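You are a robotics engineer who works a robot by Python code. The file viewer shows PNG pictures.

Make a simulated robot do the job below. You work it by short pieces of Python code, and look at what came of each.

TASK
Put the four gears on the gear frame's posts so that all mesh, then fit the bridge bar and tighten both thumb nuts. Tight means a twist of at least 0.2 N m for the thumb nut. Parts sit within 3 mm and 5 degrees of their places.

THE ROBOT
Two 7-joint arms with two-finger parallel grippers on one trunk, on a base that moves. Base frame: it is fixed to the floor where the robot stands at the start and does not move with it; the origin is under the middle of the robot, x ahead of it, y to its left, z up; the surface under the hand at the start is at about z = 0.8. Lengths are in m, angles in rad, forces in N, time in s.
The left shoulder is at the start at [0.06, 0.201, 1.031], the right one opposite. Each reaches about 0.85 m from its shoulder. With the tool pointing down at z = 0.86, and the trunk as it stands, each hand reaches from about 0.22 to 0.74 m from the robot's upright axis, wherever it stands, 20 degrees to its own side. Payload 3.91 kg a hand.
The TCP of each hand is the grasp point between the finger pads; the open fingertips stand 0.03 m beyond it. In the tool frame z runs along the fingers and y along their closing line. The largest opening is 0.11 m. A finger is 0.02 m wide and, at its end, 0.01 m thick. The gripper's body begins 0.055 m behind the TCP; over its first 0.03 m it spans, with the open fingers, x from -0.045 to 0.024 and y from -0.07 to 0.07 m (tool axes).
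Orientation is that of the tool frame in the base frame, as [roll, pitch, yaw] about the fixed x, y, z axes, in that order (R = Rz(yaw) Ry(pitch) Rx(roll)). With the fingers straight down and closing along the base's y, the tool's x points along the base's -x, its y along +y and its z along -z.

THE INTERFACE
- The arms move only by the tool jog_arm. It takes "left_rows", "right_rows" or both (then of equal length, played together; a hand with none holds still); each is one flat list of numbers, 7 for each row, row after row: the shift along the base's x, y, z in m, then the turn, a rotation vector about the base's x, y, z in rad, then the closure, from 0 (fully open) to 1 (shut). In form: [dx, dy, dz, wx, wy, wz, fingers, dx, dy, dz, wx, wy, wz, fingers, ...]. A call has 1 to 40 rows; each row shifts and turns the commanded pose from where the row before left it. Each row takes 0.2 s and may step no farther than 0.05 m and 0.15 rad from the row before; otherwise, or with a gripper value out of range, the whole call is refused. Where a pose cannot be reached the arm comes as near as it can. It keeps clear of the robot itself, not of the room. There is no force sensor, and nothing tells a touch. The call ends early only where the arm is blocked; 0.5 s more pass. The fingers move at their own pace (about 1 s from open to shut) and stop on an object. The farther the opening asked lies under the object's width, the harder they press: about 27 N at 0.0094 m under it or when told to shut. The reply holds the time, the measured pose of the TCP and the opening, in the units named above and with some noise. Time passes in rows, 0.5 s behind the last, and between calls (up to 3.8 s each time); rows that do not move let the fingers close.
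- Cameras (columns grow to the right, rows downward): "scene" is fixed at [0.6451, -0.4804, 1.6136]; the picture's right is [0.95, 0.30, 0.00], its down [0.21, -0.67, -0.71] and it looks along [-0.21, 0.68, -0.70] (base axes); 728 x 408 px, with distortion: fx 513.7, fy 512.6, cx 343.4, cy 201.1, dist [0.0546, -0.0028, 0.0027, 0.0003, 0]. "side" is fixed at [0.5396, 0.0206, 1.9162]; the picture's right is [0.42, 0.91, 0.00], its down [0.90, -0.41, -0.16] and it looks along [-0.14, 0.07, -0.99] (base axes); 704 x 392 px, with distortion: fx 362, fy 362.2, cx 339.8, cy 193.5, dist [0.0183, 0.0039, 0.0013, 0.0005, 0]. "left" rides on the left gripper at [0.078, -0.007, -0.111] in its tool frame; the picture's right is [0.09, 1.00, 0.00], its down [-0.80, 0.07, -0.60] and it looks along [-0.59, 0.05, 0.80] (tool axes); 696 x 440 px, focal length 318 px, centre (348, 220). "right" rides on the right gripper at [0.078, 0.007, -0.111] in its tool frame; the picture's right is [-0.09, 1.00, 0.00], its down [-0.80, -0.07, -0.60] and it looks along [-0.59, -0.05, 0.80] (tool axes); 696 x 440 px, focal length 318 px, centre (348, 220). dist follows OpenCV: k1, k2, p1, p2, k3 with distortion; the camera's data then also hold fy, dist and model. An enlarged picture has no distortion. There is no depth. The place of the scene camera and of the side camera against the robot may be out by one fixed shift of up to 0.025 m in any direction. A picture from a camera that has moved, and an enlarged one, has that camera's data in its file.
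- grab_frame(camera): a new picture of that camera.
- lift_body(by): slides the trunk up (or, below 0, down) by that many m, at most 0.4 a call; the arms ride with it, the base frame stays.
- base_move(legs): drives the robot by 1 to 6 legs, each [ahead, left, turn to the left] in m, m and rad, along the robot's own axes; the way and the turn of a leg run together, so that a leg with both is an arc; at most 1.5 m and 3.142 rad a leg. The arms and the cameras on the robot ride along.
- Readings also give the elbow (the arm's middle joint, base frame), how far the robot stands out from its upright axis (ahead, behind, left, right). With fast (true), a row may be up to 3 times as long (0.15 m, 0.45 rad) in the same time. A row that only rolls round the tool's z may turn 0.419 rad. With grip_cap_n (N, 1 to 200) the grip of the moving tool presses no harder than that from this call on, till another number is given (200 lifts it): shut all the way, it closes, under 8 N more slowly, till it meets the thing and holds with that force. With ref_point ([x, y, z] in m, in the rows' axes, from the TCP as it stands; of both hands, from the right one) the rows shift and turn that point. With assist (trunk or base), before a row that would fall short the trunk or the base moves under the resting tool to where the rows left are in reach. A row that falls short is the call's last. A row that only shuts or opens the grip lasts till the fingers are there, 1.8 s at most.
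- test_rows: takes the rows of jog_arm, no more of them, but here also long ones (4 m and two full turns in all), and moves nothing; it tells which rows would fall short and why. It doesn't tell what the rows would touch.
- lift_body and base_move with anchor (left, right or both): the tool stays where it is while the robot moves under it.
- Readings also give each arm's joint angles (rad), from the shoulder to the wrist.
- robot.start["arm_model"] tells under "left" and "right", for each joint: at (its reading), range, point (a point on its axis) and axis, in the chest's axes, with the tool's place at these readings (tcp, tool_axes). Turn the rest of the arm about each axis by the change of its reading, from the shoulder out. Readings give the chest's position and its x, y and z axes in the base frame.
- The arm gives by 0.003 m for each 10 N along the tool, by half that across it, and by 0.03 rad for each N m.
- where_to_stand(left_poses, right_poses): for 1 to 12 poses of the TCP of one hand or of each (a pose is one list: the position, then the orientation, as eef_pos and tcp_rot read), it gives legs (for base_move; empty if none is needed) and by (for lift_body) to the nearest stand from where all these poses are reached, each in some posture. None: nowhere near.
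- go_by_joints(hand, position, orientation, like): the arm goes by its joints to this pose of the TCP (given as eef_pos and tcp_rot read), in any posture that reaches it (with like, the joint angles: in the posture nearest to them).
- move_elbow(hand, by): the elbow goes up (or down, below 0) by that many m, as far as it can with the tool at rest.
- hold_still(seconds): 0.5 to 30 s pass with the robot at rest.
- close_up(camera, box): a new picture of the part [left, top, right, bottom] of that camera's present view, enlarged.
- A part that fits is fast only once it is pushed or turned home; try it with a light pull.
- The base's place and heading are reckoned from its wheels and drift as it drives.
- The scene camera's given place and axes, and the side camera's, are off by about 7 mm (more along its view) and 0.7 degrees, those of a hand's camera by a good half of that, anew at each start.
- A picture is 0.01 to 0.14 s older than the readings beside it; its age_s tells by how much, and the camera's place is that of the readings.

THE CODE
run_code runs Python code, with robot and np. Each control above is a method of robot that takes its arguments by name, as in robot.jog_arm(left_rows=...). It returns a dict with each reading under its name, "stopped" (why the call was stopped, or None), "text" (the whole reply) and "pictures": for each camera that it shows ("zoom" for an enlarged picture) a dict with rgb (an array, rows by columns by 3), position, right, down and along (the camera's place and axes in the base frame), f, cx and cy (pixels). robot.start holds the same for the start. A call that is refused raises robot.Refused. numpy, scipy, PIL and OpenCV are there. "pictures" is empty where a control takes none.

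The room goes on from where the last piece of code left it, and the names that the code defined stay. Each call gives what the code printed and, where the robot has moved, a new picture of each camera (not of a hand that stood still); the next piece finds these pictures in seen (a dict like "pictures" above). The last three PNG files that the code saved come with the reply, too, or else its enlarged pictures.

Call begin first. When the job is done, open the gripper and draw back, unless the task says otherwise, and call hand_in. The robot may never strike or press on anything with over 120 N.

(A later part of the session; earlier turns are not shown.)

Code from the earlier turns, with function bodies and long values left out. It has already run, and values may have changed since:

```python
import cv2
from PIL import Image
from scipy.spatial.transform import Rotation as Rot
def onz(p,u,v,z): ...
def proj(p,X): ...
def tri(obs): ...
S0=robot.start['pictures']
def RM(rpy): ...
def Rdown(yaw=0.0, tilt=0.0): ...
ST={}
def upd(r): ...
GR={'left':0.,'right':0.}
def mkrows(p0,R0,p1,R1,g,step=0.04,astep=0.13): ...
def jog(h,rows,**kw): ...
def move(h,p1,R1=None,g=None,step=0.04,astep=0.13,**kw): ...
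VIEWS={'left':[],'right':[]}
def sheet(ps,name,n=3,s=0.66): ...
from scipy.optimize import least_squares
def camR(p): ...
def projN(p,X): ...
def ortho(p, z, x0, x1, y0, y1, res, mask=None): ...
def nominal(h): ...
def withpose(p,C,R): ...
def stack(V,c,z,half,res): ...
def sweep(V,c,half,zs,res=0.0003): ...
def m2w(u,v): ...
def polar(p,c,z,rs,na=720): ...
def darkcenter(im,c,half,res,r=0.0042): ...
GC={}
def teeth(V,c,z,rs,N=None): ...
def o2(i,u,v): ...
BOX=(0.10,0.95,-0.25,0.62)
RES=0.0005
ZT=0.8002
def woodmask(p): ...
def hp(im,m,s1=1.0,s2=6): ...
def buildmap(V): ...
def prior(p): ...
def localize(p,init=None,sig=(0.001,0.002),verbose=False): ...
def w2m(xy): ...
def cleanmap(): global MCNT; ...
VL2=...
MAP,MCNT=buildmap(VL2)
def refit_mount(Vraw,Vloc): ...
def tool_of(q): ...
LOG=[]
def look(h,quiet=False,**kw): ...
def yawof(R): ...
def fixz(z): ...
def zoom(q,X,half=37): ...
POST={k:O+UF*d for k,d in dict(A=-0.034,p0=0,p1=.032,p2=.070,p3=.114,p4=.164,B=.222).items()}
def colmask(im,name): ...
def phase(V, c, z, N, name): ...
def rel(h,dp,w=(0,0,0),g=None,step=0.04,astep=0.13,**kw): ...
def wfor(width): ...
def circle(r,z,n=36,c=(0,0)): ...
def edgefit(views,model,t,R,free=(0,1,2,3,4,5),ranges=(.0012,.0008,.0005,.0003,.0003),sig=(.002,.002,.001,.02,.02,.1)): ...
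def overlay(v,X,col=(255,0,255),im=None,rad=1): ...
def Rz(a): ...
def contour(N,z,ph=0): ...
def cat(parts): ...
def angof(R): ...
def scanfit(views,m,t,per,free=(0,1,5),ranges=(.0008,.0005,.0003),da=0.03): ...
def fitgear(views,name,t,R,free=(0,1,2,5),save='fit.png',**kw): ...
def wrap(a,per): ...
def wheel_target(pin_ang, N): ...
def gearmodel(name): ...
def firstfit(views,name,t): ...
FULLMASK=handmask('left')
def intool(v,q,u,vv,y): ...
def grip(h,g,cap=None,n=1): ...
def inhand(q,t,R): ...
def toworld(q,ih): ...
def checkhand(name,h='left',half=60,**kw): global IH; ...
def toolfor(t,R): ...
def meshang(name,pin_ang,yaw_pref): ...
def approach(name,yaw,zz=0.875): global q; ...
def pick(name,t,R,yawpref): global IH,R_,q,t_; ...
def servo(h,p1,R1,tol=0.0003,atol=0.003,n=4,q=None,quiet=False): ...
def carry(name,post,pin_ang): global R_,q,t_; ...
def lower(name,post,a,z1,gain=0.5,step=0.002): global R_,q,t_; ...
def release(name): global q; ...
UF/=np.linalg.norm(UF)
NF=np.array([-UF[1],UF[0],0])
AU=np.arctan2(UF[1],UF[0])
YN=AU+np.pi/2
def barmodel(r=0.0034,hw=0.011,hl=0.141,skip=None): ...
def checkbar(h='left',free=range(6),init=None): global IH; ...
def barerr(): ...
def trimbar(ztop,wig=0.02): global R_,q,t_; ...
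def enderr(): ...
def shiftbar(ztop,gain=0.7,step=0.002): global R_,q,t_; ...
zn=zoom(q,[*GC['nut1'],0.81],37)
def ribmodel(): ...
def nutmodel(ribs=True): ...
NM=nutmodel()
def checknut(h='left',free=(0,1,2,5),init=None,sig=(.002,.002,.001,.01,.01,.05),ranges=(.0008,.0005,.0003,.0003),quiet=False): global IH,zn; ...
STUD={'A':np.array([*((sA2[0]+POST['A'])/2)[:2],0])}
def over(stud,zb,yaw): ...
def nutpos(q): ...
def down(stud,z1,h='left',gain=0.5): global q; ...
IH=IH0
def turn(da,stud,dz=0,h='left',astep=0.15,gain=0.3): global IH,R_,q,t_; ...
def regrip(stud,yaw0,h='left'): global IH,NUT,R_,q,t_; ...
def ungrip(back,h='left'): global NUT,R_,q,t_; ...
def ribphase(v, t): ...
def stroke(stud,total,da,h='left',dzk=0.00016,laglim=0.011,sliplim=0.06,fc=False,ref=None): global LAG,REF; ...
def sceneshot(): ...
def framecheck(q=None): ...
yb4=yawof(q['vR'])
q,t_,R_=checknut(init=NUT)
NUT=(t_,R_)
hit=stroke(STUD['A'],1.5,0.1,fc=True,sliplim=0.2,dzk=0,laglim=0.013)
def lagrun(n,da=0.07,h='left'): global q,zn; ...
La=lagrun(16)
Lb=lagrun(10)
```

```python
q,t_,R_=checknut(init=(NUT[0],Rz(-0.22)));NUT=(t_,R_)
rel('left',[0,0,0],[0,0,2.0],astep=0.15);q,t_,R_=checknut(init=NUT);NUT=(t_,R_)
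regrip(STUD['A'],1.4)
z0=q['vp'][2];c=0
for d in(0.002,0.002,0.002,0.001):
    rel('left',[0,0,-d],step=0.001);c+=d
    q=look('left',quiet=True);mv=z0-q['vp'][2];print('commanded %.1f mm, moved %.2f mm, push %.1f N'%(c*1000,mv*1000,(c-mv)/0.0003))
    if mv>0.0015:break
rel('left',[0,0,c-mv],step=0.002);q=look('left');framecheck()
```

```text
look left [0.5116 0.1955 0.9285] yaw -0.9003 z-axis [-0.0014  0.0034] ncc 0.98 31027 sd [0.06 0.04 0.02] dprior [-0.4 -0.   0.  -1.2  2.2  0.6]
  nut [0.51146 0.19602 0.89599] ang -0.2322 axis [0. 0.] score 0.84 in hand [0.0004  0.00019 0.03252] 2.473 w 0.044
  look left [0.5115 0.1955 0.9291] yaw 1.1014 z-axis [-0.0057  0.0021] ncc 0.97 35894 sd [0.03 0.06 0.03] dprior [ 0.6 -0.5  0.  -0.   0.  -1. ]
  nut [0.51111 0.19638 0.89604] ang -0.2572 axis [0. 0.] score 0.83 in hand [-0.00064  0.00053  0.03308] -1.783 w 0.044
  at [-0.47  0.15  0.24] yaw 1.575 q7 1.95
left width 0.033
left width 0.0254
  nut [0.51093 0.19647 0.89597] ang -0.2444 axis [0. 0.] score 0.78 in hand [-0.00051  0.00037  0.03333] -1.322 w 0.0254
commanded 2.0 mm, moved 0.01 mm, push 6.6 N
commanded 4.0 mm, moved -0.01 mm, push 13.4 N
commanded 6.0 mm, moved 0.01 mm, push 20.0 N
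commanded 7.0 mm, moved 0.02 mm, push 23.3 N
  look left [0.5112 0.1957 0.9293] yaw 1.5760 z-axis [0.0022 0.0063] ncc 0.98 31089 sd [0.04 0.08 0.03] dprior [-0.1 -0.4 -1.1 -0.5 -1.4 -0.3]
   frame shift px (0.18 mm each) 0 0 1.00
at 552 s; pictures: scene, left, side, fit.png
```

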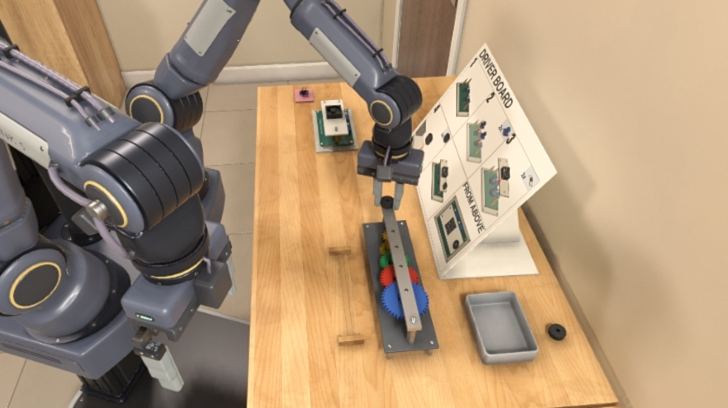

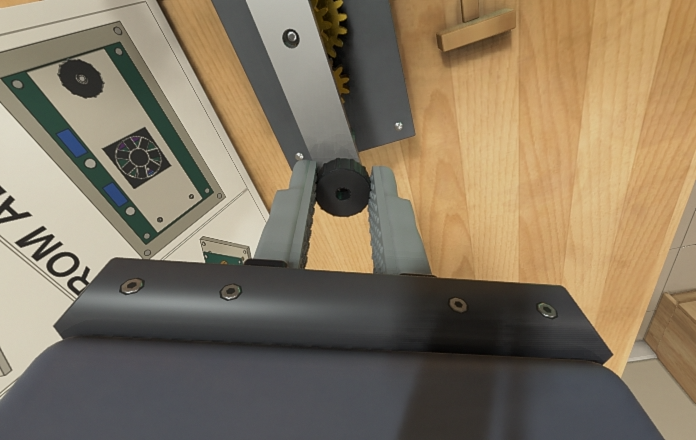

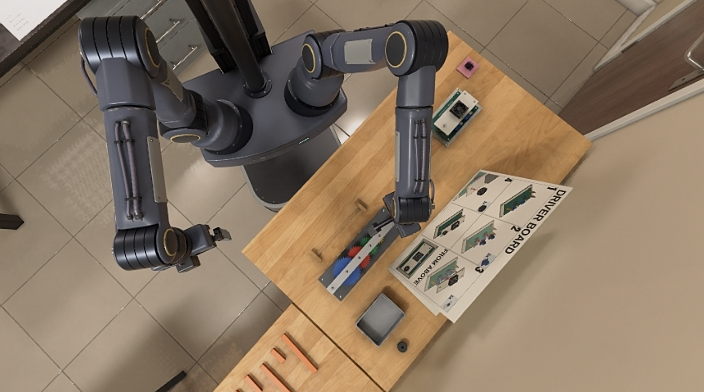

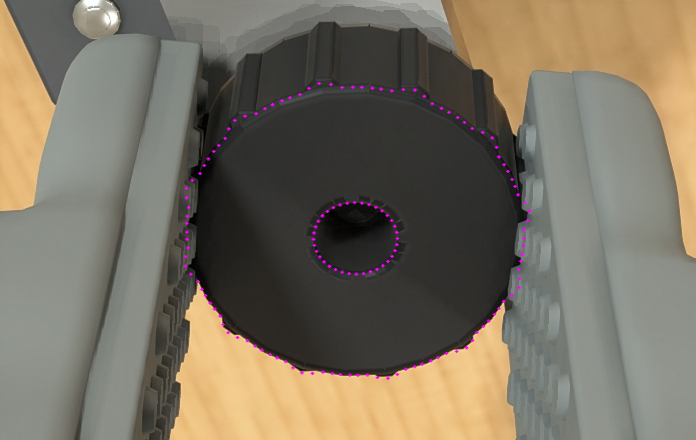

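```python
ungrip(0);print(q['vp']);NUTA=NUT
rel('left',[0,0,0.06],step=0.015)
move('left',[0.60,0.0,1.0],Rdown(YN));q=look('left')
# far nut from earlier localized views
cand=[l for l in LOG if l['hand']=='left' and l['npx']>20000]
N2=np.array([0.845,0.068,0.816]);L=[]
for l in cand+VL2[13:]:
    uv,d=projN(l,N2)
    if d>0 and 20<uv[0]<680 and 20<uv[1]<300 and FULLMASK[int(uv[1]),int(uv[0])]>0:
        l=dict(l);l['mask']=FULLMASK;L.append(l)
print(len(L))
St=stack(L,N2,0.816,0.025,0.0002);print(len(St))
if St:Image.fromarray(np.median(St,0).astype(np.uint8)).resize((500,500)).save('o.png')
for hand in('left','right'):
  for tilt in(0,):
    R=Rdown(YN,tilt);rp=list(Rot.from_matrix(R).as_euler('xyz'))
    r=robot.where_to_stand(**{hand+'_poses':[[0.845,0.068,0.833]+rp,[0.845,0.068,0.93]+rp]});print(hand,r['text'])
print(ST['stands out'])
```

```text
left width 0.0444
  nut [0.51094 0.19633 0.8961 ] ang -0.2413 axis [0. 0.] score 0.88 in hand [-0.00056  0.00032  0.0325 ] -1.324 w 0.0444
[0.51119521 0.19576102 0.92860062]
left at [ 0.6008 -0.0005  0.9989] err mm [ 0.8 -0.5 -1.1] rot err [-0.005  0.003  0.005] w 0.0444
  look left [ 0.6    -0.0009  0.998 ] yaw 0.4078 z-axis [-0.0025 -0.0041] ncc 0.93 14337 sd [0.21 0.19 0.13] dprior [-0.4 -1.2 -0.8  1.6 -0.9 -0.3]
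51
25
left legs: [[0.15, 0.0, 0.0], [0.0, 0.0, -1.047]]
by: 0.1
right legs: [[0.225, 0.15, 0.0], [0.0, 0.0, 0.262]]
by: 0.1
[0.653, 0.287, 0.29, 0.323]
at 557 s; pictures: scene, left, side, fit.png, o.png
```

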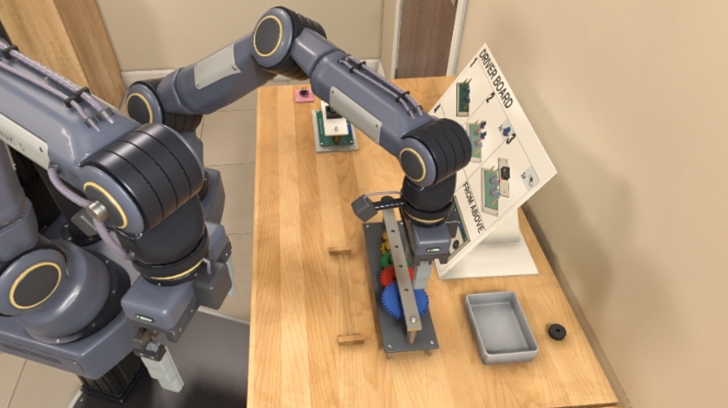

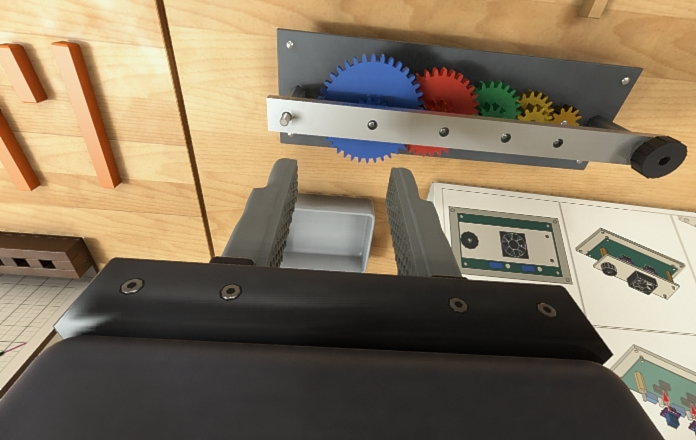

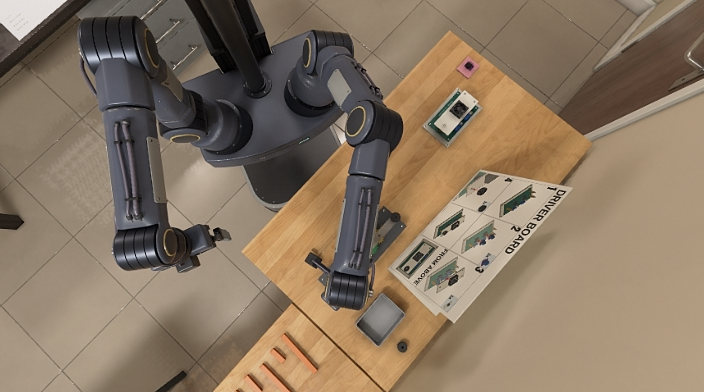

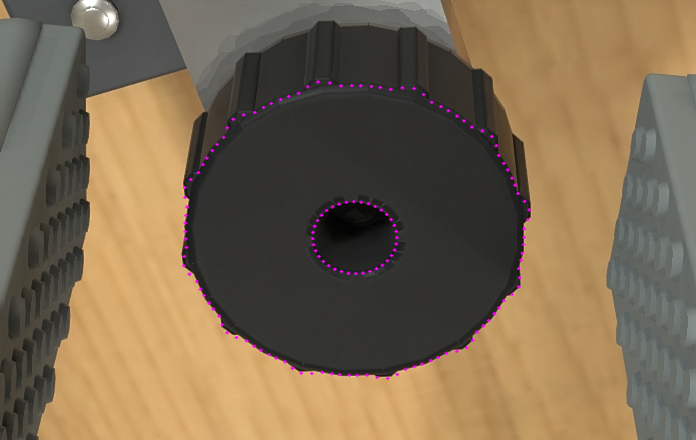

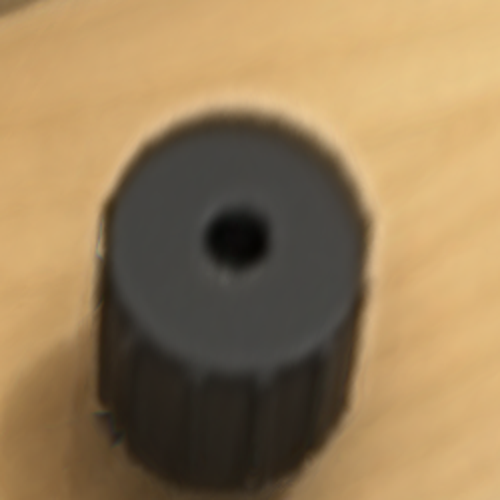

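```python
N2=np.array([0.8461,0.0692,0.816])
known=dict(yellow=([*GC['yellow'],.818],(310,258),(342,197)),blue=([*GC['blue'],.818],(325,197),(388,167)),green=([*GC['green'],.818],(346,160),(428,151)),red=([*GC['red'],.818],(291,150),(407,113)),n1=([*GC['nut1'],.816],(273,183.5),(373,130)),n2=(N2,(557,329.5),(403,346.5)),A=([*POST['A'][:2],.906],(386.5,202),(388,217)),B=([*POST['B'][:2],.906],(414,317.5),(333,288)))
FX={}
for ci,c in enumerate(('scene','side')):
    p=S0[c]
    def mk(x):return withpose(p,p['position']+x[:3],Rot.from_rotvec(x[3:]).as_matrix()@camR(p))
    s=least_squares(lambda x:np.r_[np.ravel([proj(mk(x),k[0])-k[1+ci] for k in known.values()]),x[:3]/.03,x[3:]/.02],np.zeros(6),x_scale=.01)
    FX[c]=mk(s.x);print(c,s.x.round(4),np.abs(s.fun[:-6]).max())
def nu(X):return np.round([X@NF,X@UF,X[2]],3)
print('LED',*[nu(a) if i==0 else a for i,a in enumerate(tri([(FX['scene'],163,297),(FX['side'],305,141)]))],tri([(FX['scene'],163,297),(FX['side'],305,141)])[0])
print('sheet tr',nu(tri([(FX['side'],454,322),(FX['scene'],556,172)])[0]),'bl',nu(tri([(FX['side'],388,268),(FX['scene'],440,277)])[0]))
for u,v in[(243,250),(447,33),(592,144),(388,391)]:print('table corner',nu(onz(FX['side'],u,v,0.8)))
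for u,v,z_ in[(597,139,.1),(704,97,.1)]:print('skirting top',nu(onz(FX['side'],u,v,z_)))
print('nut',nu(N2))
robot.close_up(camera='side',box=[130,20,400,260]);robot.close_up(camera='scene',box=[0,130,330,408]);robot.close_up(camera='scene',box=[440,230,728,408]);
```

```text
scene [-0.0014 -0.0178 -0.0096 -0.0041  0.0075 -0.006 ] 1.0447193838298858
side [ 0.0132  0.0242 -0.0007 -0.0225  0.0191 -0.0027] 5.125717039914377
LED [ 0.082 -0.024  0.607] [array([16.2,  0.2]), array([-7.2, -6. ])] [0.06632334 0.05468638 0.60678222]
sheet tr [0.795 0.13  1.058] bl [0.637 0.129 0.805]
table corner [0.273 0.385 0.8  ]
table corner [ 0.281 -0.584  0.8  ]
table corner [ 0.857 -0.58   0.8  ]
table corner [0.858 0.387 0.8  ]
skirting top [ 1.067 -1.092  0.1  ]
skirting top [ 1.324 -1.61   0.1  ]
nut [0.806 0.268 0.816]
at 557 s; pictures: 1269_zoom.png, 1270_zoom.png, 1271_zoom.png
```

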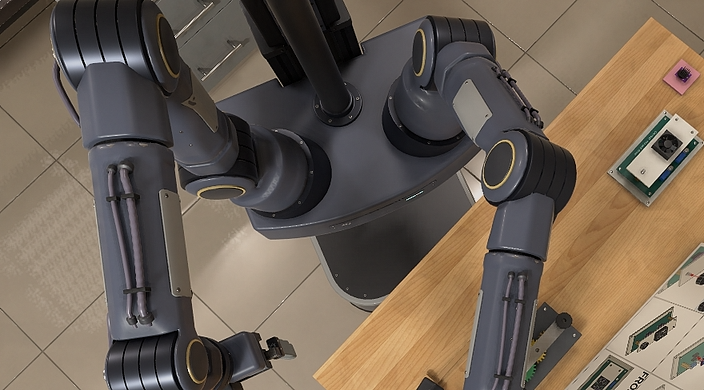

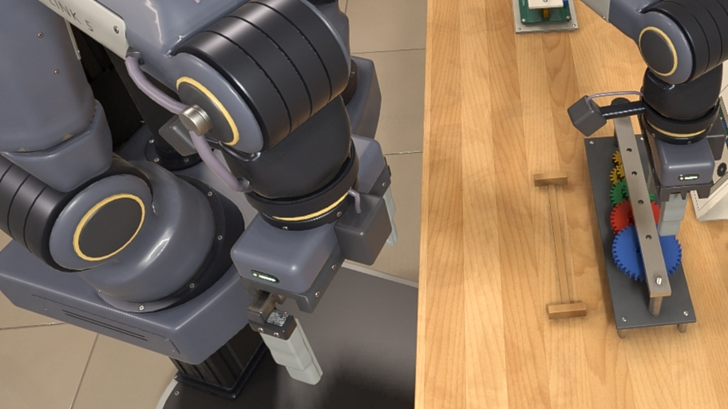

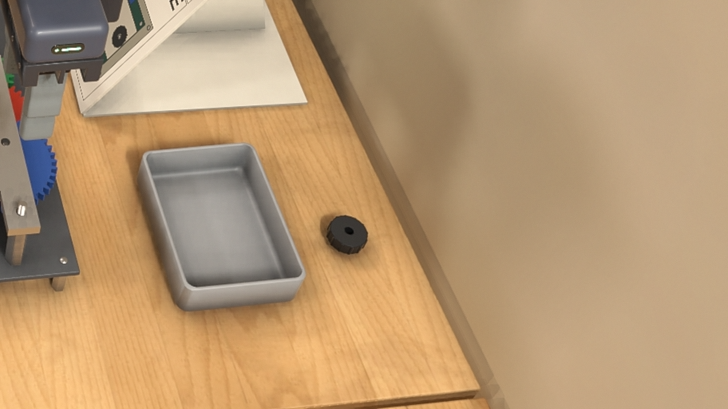

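```python
def fz(c,box):
    z=dict(robot.close_up(camera=c,box=box)['pictures']['zoom']);return withpose(z,FX[c]['position'],camR(FX[c]))
known['A']=(known['A'][0],known['A'][1],(290+ (704/2.613*0) +441/2.613-64.7,170+125/2.613));known['B']=(known['B'][0],known['B'][1],(290+280/2.613-64.7,170+307/2.613))
p=S0['side']
def mk(x):return withpose(p,p['position']+x[:3],Rot.from_rotvec(x[3:]).as_matrix()@camR(p))
s=least_squares(lambda x:np.r_[np.ravel([proj(mk(x),k[0])-k[2] for k in known.values()]),x[:3]/.03,x[3:]/.02],np.zeros(6),x_scale=.01);FX['side']=mk(s.x);print(s.x.round(4),np.abs(s.fun[:-6]).max())
za=fz('scene',[0,270,246,408]);zb=fz('side',[170,90,386,210])
sheet([za],'a.png',1,1.0);sheet([zb],'b.png',1,1.0)
```

```text
[ 0.0024 -0.002  -0.0067  0.0004  0.0099 -0.0014] 0.7811384738120637
at 557 s; pictures: a.png, b.png
```

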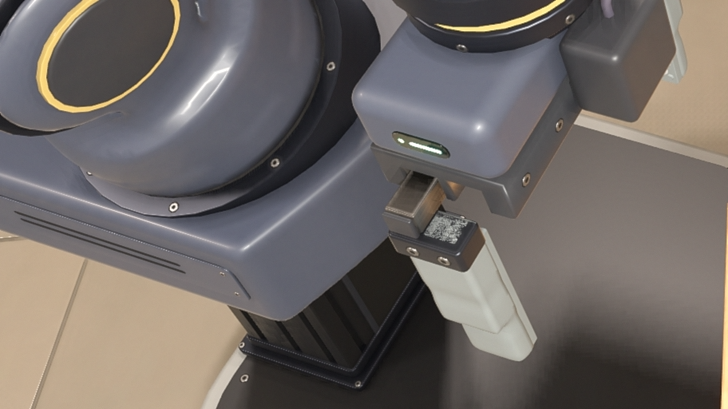

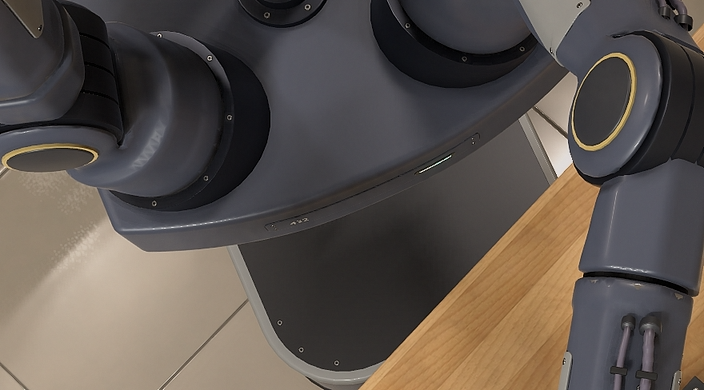

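```python
X,e=tri([(za,243,250),(zb,116,228)]);print('top corner',X.round(3),e)
X2,e=tri([(za,282,321),(zb,148,251)]);print('bottom corner',X2.round(3),e)
for u,v in[(250,225),(400,165),(500,105),(555,62)]:print('front',onz(zb,u,v,X[2]).round(3))
for z_ in(0.15,0.25):
    print(z_,[onz(zb,u,v,z_).round(2)[:2] for u,v in[(228,247),(270,345),(330,385),(555,178),(527,115)]])
print('cabinet',onz(FX['side'],165,85,0).round(2),onz(FX['side'],100,25,0.0).round(2),onz(FX['side'],75,20,0.9).round(2))
print(robot.start['stands out'])
```

```text
top corner [ 0.125 -0.227  0.867] [array([-7.4, -0.7]), array([3.2, 2.7])]
bottom corner [ 0.123 -0.228  0.787] [array([ 1., -0.]), array([-0.5, -0.3])]
front [ 0.17  -0.117  0.867]
front [0.176 0.03  0.867]
front [0.162 0.137 0.867]
front [0.145 0.201 0.867]
0.15 [array([-0.07, -0.25]), array([ 0.1 , -0.25]), array([ 0.19, -0.2 ]), array([0.04, 0.25]), array([-0.07,  0.25])]
0.25 [array([-0.03, -0.24]), array([ 0.13, -0.24]), array([ 0.21, -0.18]), array([0.07, 0.23]), array([-0.03,  0.24])]
cabinet [-0.73 -0.48  0.  ] [-1.23 -0.69  0.  ] [-0.44 -0.42  0.9 ]
[0.422, 0.287, 0.445, 0.287]
at 557 s; pictures: none, as the robot has not moved
```

```python
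move('left',[0.45,0.12,1.02],Rdown(0.4))
r=upd(robot.lift_body(by=0.1));print(r['stopped'],ST['chest position'],ST['left_eef_pos'])
r=upd(robot.base_move(legs=[[0,0,-0.8]]));print(r['stopped'],ST['robot x, y, heading'])
```

```text
left at [0.4493 0.1197 1.0196] err mm [-0.7 -0.3 -0.4] rot err [ 0.004 -0.006 -0.007] w 0.0444
None [0.0025, 0.0006, 1.1314] [0.4497, 0.1199, 1.1199]
None [-0.0001, 0.0013, -0.778]
at 563 s; pictures: scene, right, left, side
```

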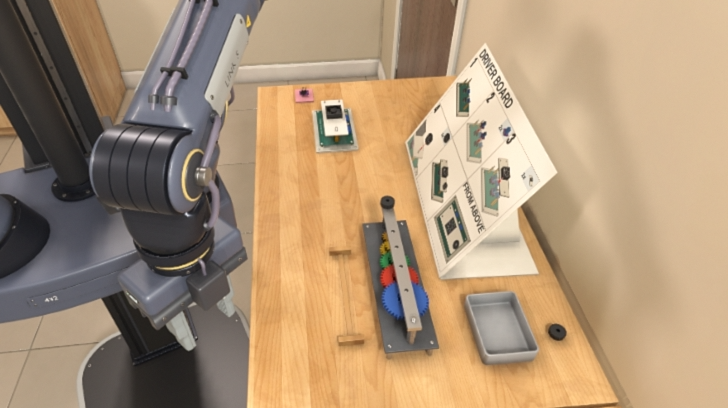

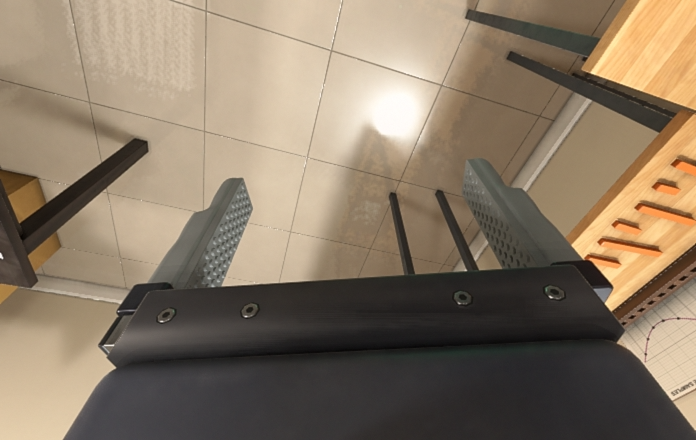

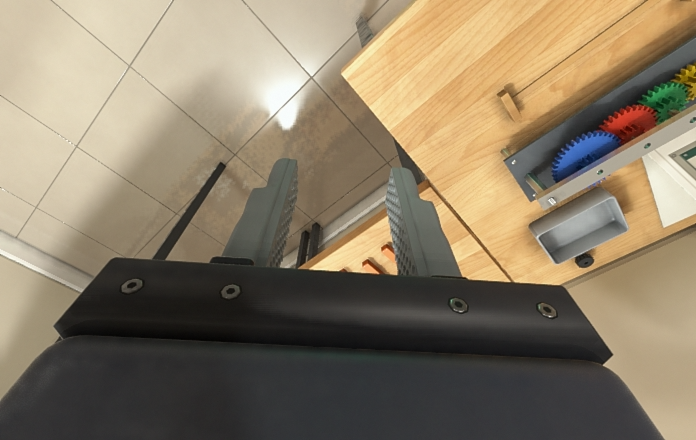

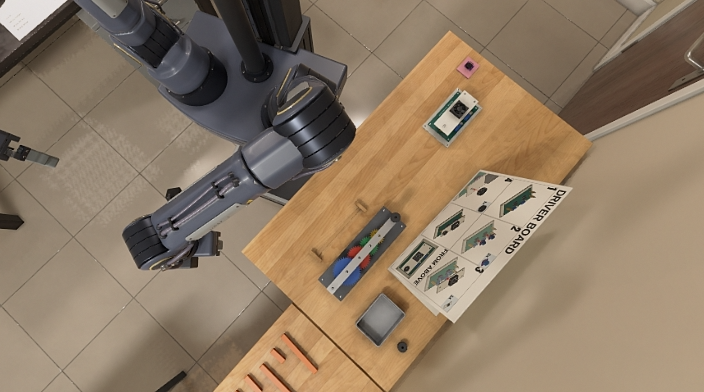

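```python
leg=onz(seen['right'],470,14,0);print('leg',leg.round(3),nu(leg))
hd=ST['robot x, y, heading'][2];Rb_=Rz(hd)
print('leg in robot frame after the drive',(Rb_.T@(leg-[0.09,-0.02,0])).round(3))
d=Rb_.T@np.array([0.09,-0.02,0])
lg=Rb_.T@(leg-[0.09,-0.02,0])
if lg[0]>0.32:
    r=upd(robot.base_move(legs=[[float(d[0]),float(d[1]),0]]));print(r['stopped'],ST['robot x, y, heading'])
```

```text
leg [ 0.438 -0.185  0.   ] [0.331 0.342 0.   ]
leg in robot frame after the drive [0.364 0.127 0.   ]
None [0.092, -0.0201, -0.777]
at 565 s; pictures: scene, right, left, side
```

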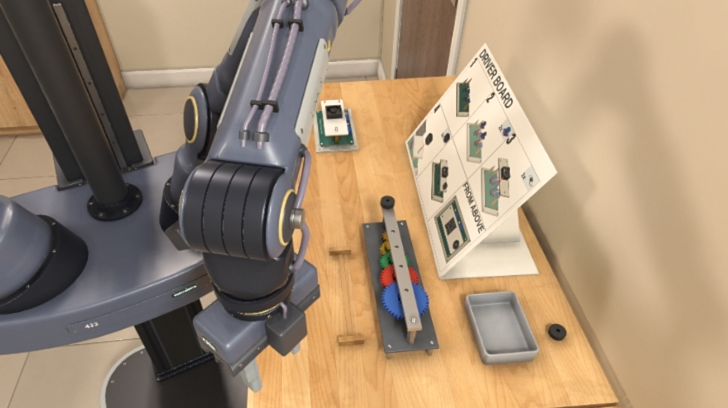

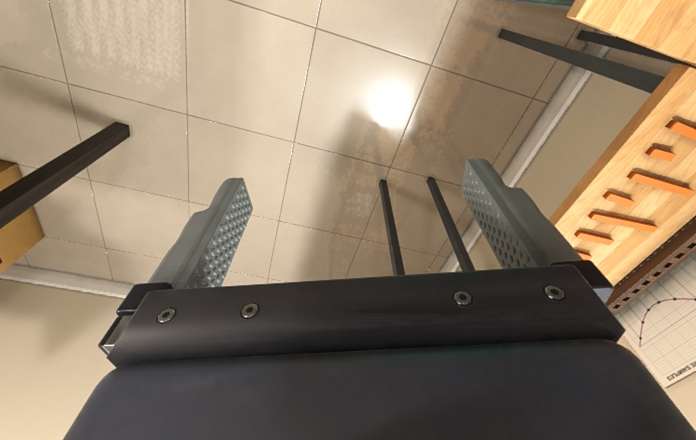

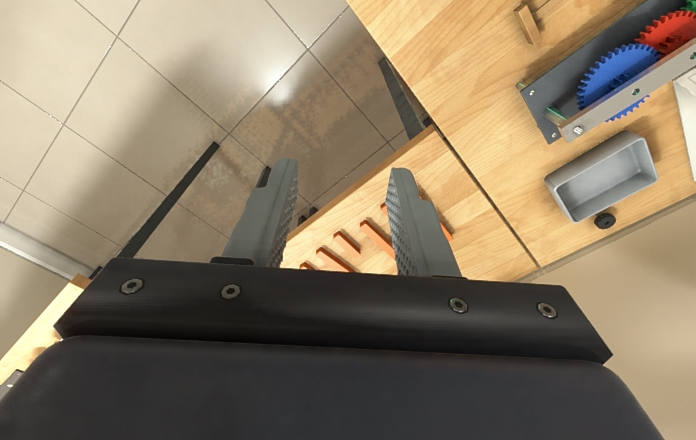

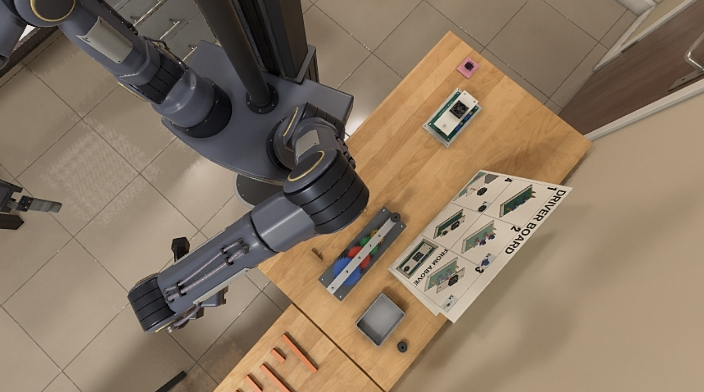

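```python
ODO=[np.eye(3),np.zeros(3)]
def pose(h): return ODO[0]@np.array(ST[h+'_eef_pos'])+ODO[1],ODO[0]@RM(ST[h+'_tcp_rot'])
_jog=jog
def jog(h,rows,**kw):
    rows=[[*(ODO[0].T@np.array(r[:3],float)),*(ODO[0].T@np.array(r[3:6],float)),r[6]] for r in rows]
    return _jog(h,rows,**kw)
def snap(h,keep=True):
    upd(robot.hold_still(seconds=0.5))
    p=dict(robot.grab_frame(camera=h)['pictures'][h])
    p=withpose(p,ODO[0]@p['position']+ODO[1],ODO[0]@camR(p));p['tp'],p['tR']=pose(h);p['hand']=h;p['q']=ST[h+'_joint angles']
    if keep:VIEWS[h].append(p)
    return p
def coarse(p,rng=0.03):
    C,R=prior(p);wm=woodmask(p);best=(-1,)
    i0=max(0,int((BOX[1]-C[0]-.25)/RES));i1=min(MAP.shape[0],int((BOX[1]-C[0]+.25)/RES));j0=max(0,int((BOX[3]-C[1]-.25)/RES));j1=min(MAP.shape[1],int((BOX[3]-C[1]+.25)/RES))
    B=np.clip(MAP,-.03,.03)*(MCNT>0);k=int(rng/RES);B=np.pad(B,k)[i0:i1+2*k,j0:j1+2*k].astype(np.float32)
    for a in np.arange(-.04,.041,.005):
        q=withpose(p,C,Rz(a)@R)
        im,m,uv,X=ortho(q,ZT,BOX[1]-(i1-.5)*RES,BOX[1]-i0*RES,BOX[3]-(j1-.5)*RES,BOX[3]-j0*RES,RES,wm)
        M=cv2.matchTemplate(B,np.clip(hp(im,m),-.03,.03).astype(np.float32),cv2.TM_CCORR_NORMED);_,s,_,l=cv2.minMaxLoc(M)
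        if s>best[0]:best=(s,a,np.array([-(l[1]-k)*RES,-(l[0]-k)*RES,0]))
    print('coarse',best);return C+best[2],Rz(best[1])@R
def setodo(pairs):
    # pairs of (raw picture, localized picture); a flat rigid correction
    a=np.mean([Rot.from_matrix(camR(q)@prior(p)[1].T).as_rotvec()[2] for p,q in pairs]);Rc=Rz(a)
    tc=np.mean([q['position']-Rc@prior(p)[0] for p,q in pairs],0)
    ODO[0],ODO[1]=Rc@ODO[0],Rc@ODO[1]+tc;print('ODO',angof(ODO[0]),ODO[1].round(4))
move('left',[0.55,-0.05,1.08],Rdown(-0.4))
move('left',[0.55,0.0,1.0],Rdown(AU))
p=snap('left',keep=False);q=localize(p,init=coarse(p),sig=(.003,.005));print(q['ncc'],q['sd'],(q['position']-prior(p)[0]).round(4),Rot.from_matrix(camR(q)@prior(p)[1].T).as_rotvec().round(4))
setodo([(p,q)])
prs=[]
for X,yw in(([0.60,-0.03,0.99],AU),([0.68,0.0,0.99],AU)):
    move('left',X,Rdown(yw));q=look('left');prs.append((q['raw'],q))
setodo(prs);print(ST['left_joint angles'],ST['left_elbow'])
```

```text
left at [ 0.5524 -0.0509  1.0812] err mm [ 2.4 -0.9  1.2] rot err [ 0.004 -0.002  0.004] w 0.0444
left at [0.5506 0.0015 0.9991] err mm [ 0.6  1.5 -0.9] rot err [-0.     0.008 -0.007] w 0.0444
coarse (0.38721922039985657, np.float64(-0.02500000000000001), array([ 0.001 , -0.0125,  0.    ]))
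0.9865436553955078 [0.06727454 0.07284642 0.01964085 0.22764379 0.18764353 0.07762396] [ 0.0011 -0.013  -0.0009] [-0.      0.0004 -0.0254]
ODO -0.02543597470475409 [-0.0005  0.0002 -0.0009]
left at [ 0.5989 -0.03    0.9872] err mm [-1.1  0.  -2.8] rot err [-0.    -0.005 -0.001] w 0.0444
  look left [ 0.5993 -0.031   0.9891] yaw -1.1709 z-axis [ 0.0065 -0.0015] ncc 0.98 28156 sd [0.06 0.07 0.02] dprior [ 0.6 -0.3  1.3  0.7  1.7 -0.5]
left at [0.6814 0.001  0.9899] err mm [ 1.4  1.  -0.1] rot err [-0.004  0.002 -0.004] w 0.0444
  look left [0.6809 0.0003 0.9909] yaw -1.1711 z-axis [-0.0019 -0.0042] ncc 0.97 21603 sd [0.1  0.1  0.04] dprior [ 0.   0.2  1.2 -0.3  0.9  0.9]
ODO -0.025243583858280655 [-0.0002  0.      0.0003]
[0.7, 0.393, 0.192, 1.754, -0.489, 0.878, -0.606] [0.4732, 0.1441, 1.3974]
at 571 s; pictures: scene, left, side
```

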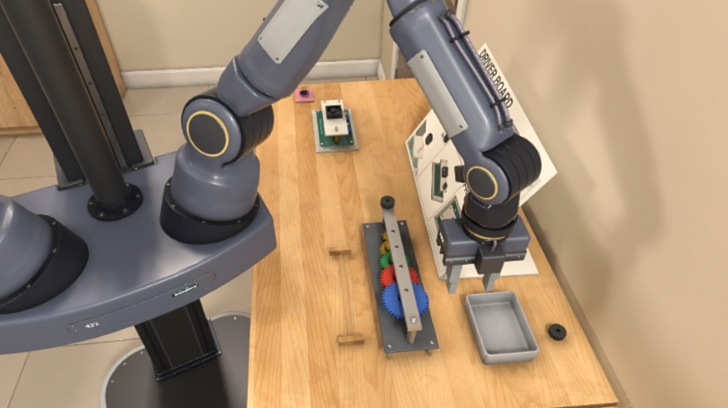

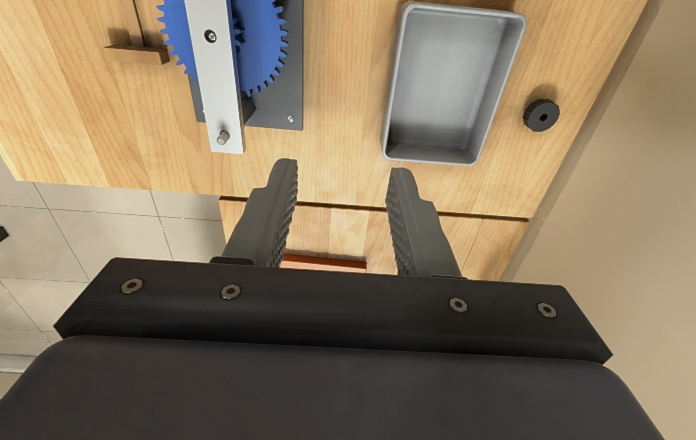

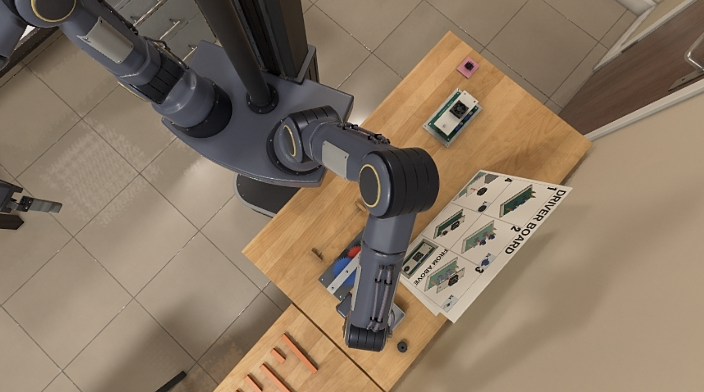

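```python
pr=snap('right',keep=False);z=dict(robot.close_up(camera='right',box=[460,40,650,160])['pictures']['zoom']);z=withpose(z,pr['position'],camR(pr));zw=z
Image.fromarray(z['rgb']).save('a.png')
zt=zoom(q,[*N2[:2],0.81],60);Image.fromarray(zt['rgb']).save('b.png')
```

```text
at 572 s; pictures: scene, side, a.png, b.png
```

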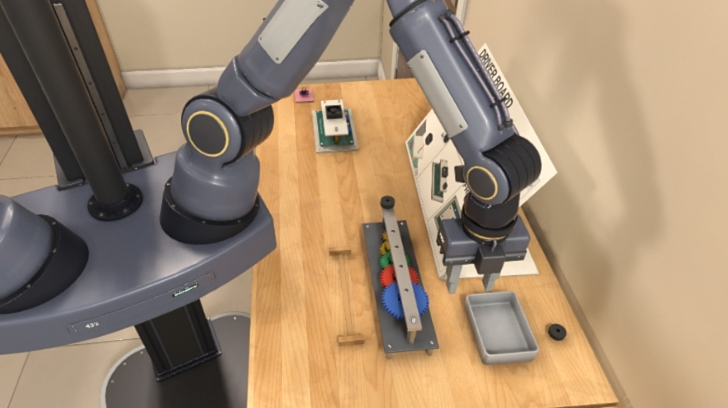

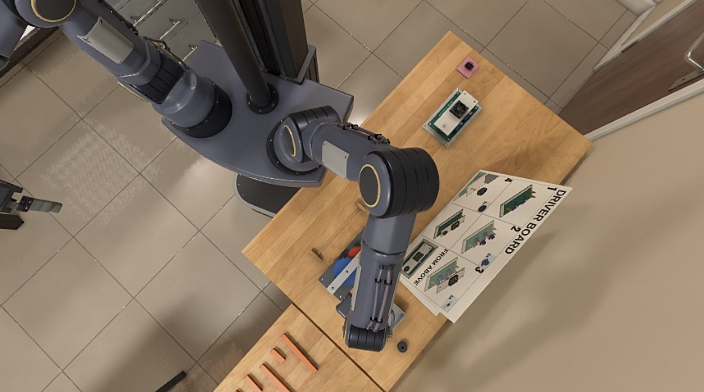

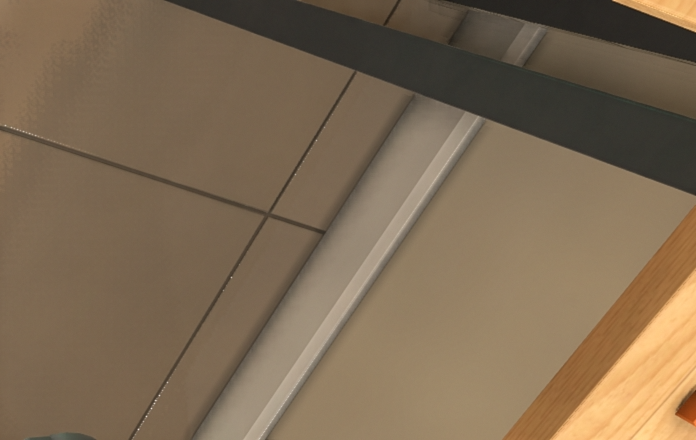

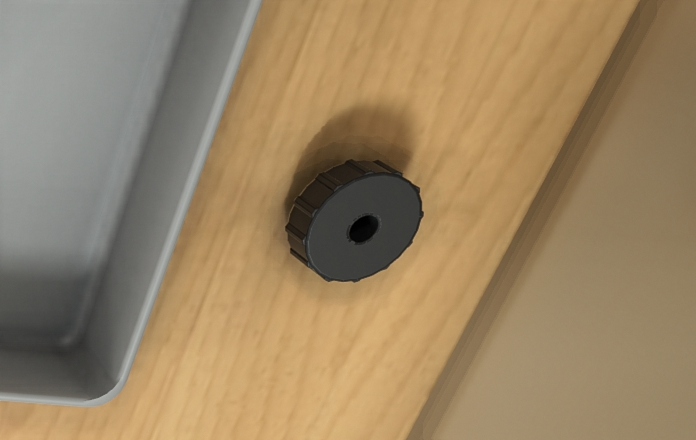

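```python
for u,v in[(414,96),(325,233),(193,439)]:print('skirting foot',nu(onz(zw,u,v,0)))
for u,v in[(640,2),(406,439)]:print('table back edge',nu(onz(zt,u,v,0.8)))
for z_ in(0.825,0.835):print('tray rim',nu(onz(zt,262,2,z_)),nu(onz(zt,125,385,z_)))
print('tray rim corner',nu(tri([(q,475,163),(FX['scene'],537,351)])[0]))
s,tn,Rn=scanfit([zt],NM,[*N2[:2],0.8005],np.pi/6,ranges=(.001,.0006,.0004,.0003));print(s,tn,angof(Rn),ribphase(zt,tn),nu(tn))
Image.fromarray(overlay(zt,NM[0]@Rn.T+tn)).save('fit.png')
```

```text
skirting foot [0.858 0.449 0.   ]
skirting foot [0.857 0.595 0.   ]
skirting foot [0.858 0.857 0.   ]
table back edge [0.856 0.215 0.8  ]
table back edge [0.856 0.33  0.8  ]
tray rim [0.757 0.22  0.825] [0.757 0.309 0.825]
tray rim [0.752 0.219 0.835] [0.752 0.305 0.835]
tray rim corner [0.751 0.31  0.83 ]
0.8751136631120592 [0.84591173 0.06936527 0.8005    ] 0.2406841083945061 0.20796860187357522 [0.806 0.267 0.8  ]
at 572 s; pictures: fit.png
```

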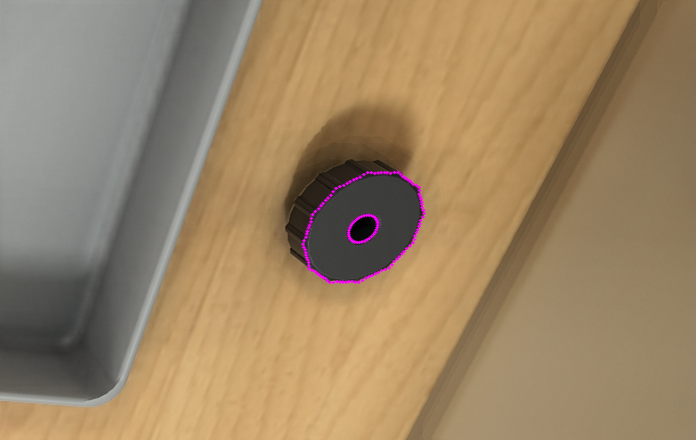

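```python
gy=0.23+np.pi/12;RG2=Rdown(gy,-0.2)
def gpose(tn,up=0):return np.array([tn[0],tn[1],0.8105+up])-RG2@np.array([0,0.00033,0.0246])
p0,R0=pose('left')
way=[np.array([0.72,-0.01,0.97]),gpose(tn,0.10)-0.02*NF,gpose(tn,0.04),gpose(tn)]
rows=mkrows(p0,R0,way[0],RG2,0.6)
for a,b in zip(way,way[1:]):rows+=mkrows(a,RG2,b,RG2,0.6)
print(robot.test_rows(left_rows=[float(x) for r_ in rows for x in r_])['text'])
move('left',way[0],RG2,g=wfor(0.042))
move('left',way[1],RG2,step=0.02);q=look('left');print(ST['left_joint angles'],ST['left_elbow'],nu(np.array(ST['left_elbow'])))
```

```text
every row is in reach
left at [ 0.7189 -0.0116  0.9713] err mm [-1.1 -1.6  1.3] rot err [-0.007  0.007  0.004] w 0.0424
left at [0.825  0.06   0.9344] err mm [ 1.7  1.1 -0.2] rot err [0.001 0.002 0.004] w 0.0424
  look left [0.8245 0.0585 0.9341] yaw 0.4961 z-axis [0.1744 0.0943] ncc 0.89 4008 sd [0.45 0.43 0.45] dprior [-0.5 -0.7 -0.8 -0.5 -0.   0.5]
[0.599, 0.703, -0.173, 1.323, -0.375, 0.749, 0.808] [0.5466, 0.0976, 1.3332] [0.541 0.124 1.333]
at 578 s; pictures: scene, left, side
```

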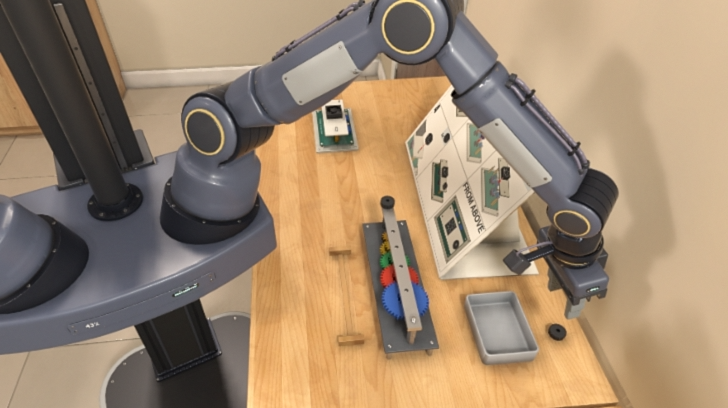

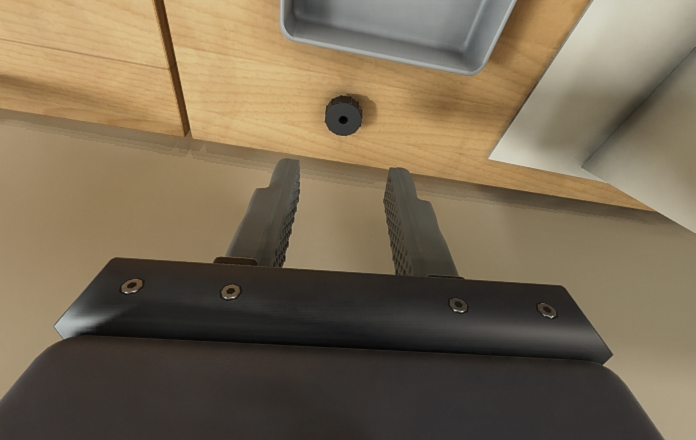

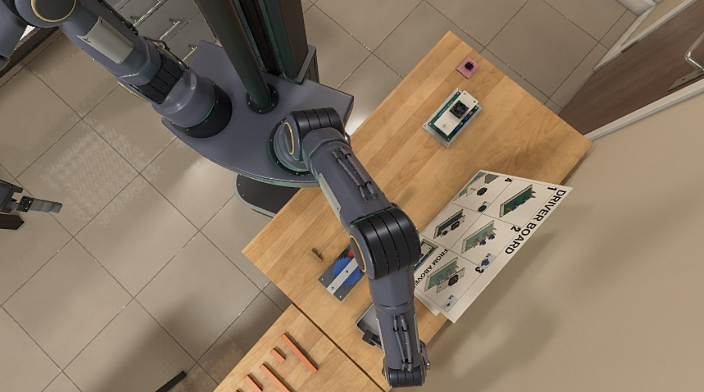

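```python
NUT=(tn,Rn)
def relnut(up):
    global q,t_,R_,NUT
    q,t_,R_=checknut(init=NUT,ranges=(.002,.0012,.0008,.0005,.0003,.0003),sig=(.003,.003,.003,.01,.01,.05));NUT=(t_,R_)
    d=gpose(t_,up+t_[2]-0.8005)-q['vp'];print('   to go mm',(d*1000).round(2));return d
d=relnut(0.04);rel('left',d,step=0.015)
d=relnut(0.018);rel('left',d,step=0.008)
d=relnut(0.003);rel('left',d,step=0.005)
d=relnut(0.0)
```

```text
look left [0.8245 0.0586 0.9342] yaw 0.4961 z-axis [0.1745 0.0943] ncc 0.89 4006 sd [0.45 0.44 0.45] dprior [-0.6 -0.7 -0.8 -0.5 -0.1  0.5]
  nut [0.84664 0.06979 0.79935] ang 0.2122 axis [0. 0.] score 0.90 in hand [ 0.00239 -0.00066  0.13708] -2.852 w 0.0424
   to go mm [ 18.02   8.64 -60.72]
  look left [0.8422 0.0673 0.8725] yaw 0.4957 z-axis [0.1735 0.0942] ncc 0.94 3560 sd [0.36 0.32 0.35] dprior [-0.1 -0.3 -1.3 -0.  -0.5  0.1]
  nut [0.84657 0.0697  0.79967] ang 0.1999 axis [0. 0.] score 0.86 in hand [0.00948 0.00005 0.07242] -2.840 w 0.0424
   to go mm [  0.21  -0.15 -20.76]
  look left [0.8416 0.067  0.8527] yaw 0.4965 z-axis [0.1738 0.0946] ncc 0.91 3223 sd [0.34 0.32 0.37] dprior [-0.4 -1.  -1.1 -0.6  0.3 -0.5]
  nut [0.84663 0.06989 0.79973] ang 0.1894 axis [0. 0.] score 0.81 in hand [0.00476 0.00014 0.05311] -2.829 w 0.0424
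   to go mm [  0.91   0.33 -15.89]
  look left [0.8426 0.0672 0.836 ] yaw 0.4962 z-axis [0.1728 0.0941] ncc 0.94 2348 sd [0.32 0.32 0.36] dprior [-0.  -0.1 -0.7 -0.1 -0.  -0. ]
  nut [0.84656 0.06965 0.80005] ang 0.1812 axis [0. 0.] score 0.81 in hand [0.0025  0.00026 0.03614] -2.821 w 0.0424
   to go mm [-0.19 -0.14 -1.81]
at 583 s; pictures: scene, left, side, fit.png
```

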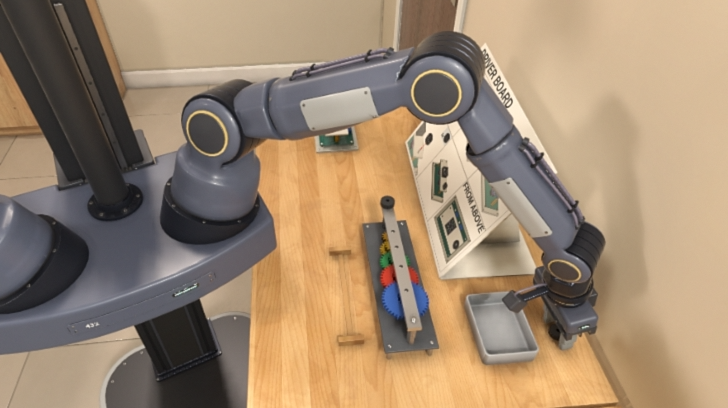

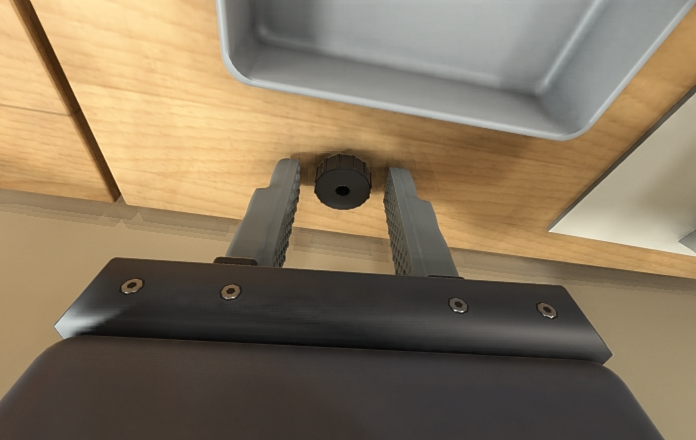

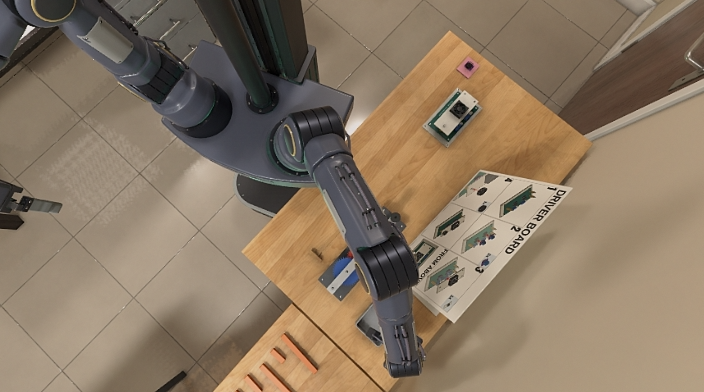

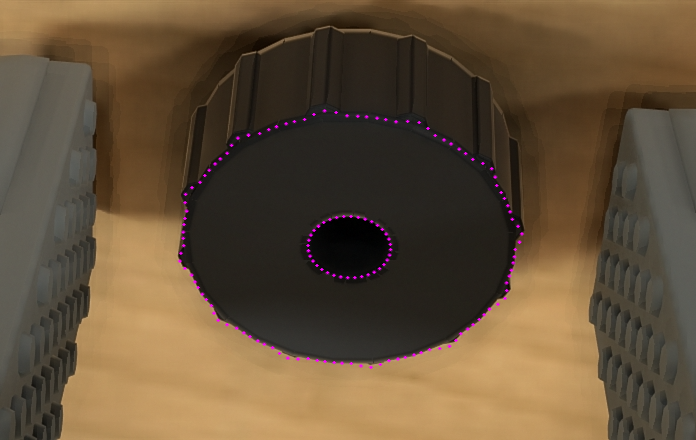

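```python
rel('left',d)
grip('left',wfor(0.033));grip('left',1.0)
q,t_,R_=checknut(init=NUT)
rel('left',[0,0,0.025],step=0.008)
q,t_,R_=checknut(free=range(6),sig=(.002,.002,.001,.02,.02,.05))
assert 0.023<ST['left_gripper_width']<0.028
print(IH)
move('left',way[1]+[0,0,0.02],RG2,step=0.02)
move('left',[0.72,-0.01,0.98],RG2,step=0.03)
ZS=[]
for yaw in(YN,AU):
    d=Rdown(yaw)@np.array([-0.03,0,0])
    move('left',[*(POST['B']+d)[:2],0.98],Rdown(yaw));q=look('left')
    ZS.append(zoom(q,[*POST['B'][:2],0.903],37))
print(ST['left_joint angles'])
sheet(ZS,'z.png',2,1.0)
print([projN(z,[*POST['B'][:2],0.906])[0] for z in ZS])
```

```text
left width 0.0332
left width 0.025
  look left [0.842  0.0671 0.8343] yaw 0.4960 z-axis [0.1784 0.0956] ncc 0.95 2190 sd [0.32 0.31 0.36] dprior [-0.7 -0.5 -0.1  0.6  0.1 -0.5]
  nut [0.84641 0.06984 0.80043] ang 0.1958 axis [0. 0.] score 0.84 in hand [0.00182 0.00036 0.03417] -2.836 w 0.025
  look left [0.8427 0.0679 0.8591] yaw 0.4961 z-axis [0.18   0.0962] ncc 0.92 3428 sd [0.34 0.31 0.35] dprior [ 0.3 -0.7 -1.2 -0.3 -0.3 -1.2]
  nut [0.84694 0.07046 0.82539] ang 0.2080 axis [0.0028 0.0034] score 0.84 in hand [0.00204 0.00034 0.03398] -2.848 w 0.025
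(array([0.00204413, 0.00033586, 0.03397708]), array([[-0.93790215, -0.2775772 , -0.2080636 ],
       [-0.28389205,  0.95885611,  0.00051123],
       [ 0.19936115,  0.05954709, -0.97811516]]))
left at [0.8227 0.058  0.9549] err mm [-0.7 -1.   0.3] rot err [-0.001  0.003 -0.006] w 0.025
left at [ 0.7211 -0.0098  0.9784] err mm [ 1.1  0.2 -1.6] rot err [0.001 0.001 0.005] w 0.025
left at [ 0.6387 -0.0255  0.982 ] err mm [-0.3  2.   2. ] rot err [ 0.004  0.005 -0.004] w 0.025
  look left [ 0.6386 -0.0275  0.9821] yaw 0.3975 z-axis [-0.0029  0.0052] ncc 0.93 16763 sd [0.26 0.23 0.15] dprior [-0.1 -1.2 -0.3  0.6 -0.1 -0.6]
left at [ 0.6233 -0.0688  0.9782] err mm [ 0.2 -2.  -1.8] rot err [ 0.     0.005 -0.001] w 0.025
  look left [ 0.6232 -0.0691  0.9788] yaw -1.1660 z-axis [-0.004  -0.0005] ncc 0.97 31502 sd [0.07 0.11 0.04] dprior [-0.9  0.5  0.1 -0.4  0.1  1. ]
[0.483, 0.408, 0.169, 1.899, -0.564, 0.806, -0.304]
[array([353.15516912, 235.21541034]), array([351.41381277, 232.17068909])]
at 597 s; pictures: scene, left, side, fit.png, z.png
```

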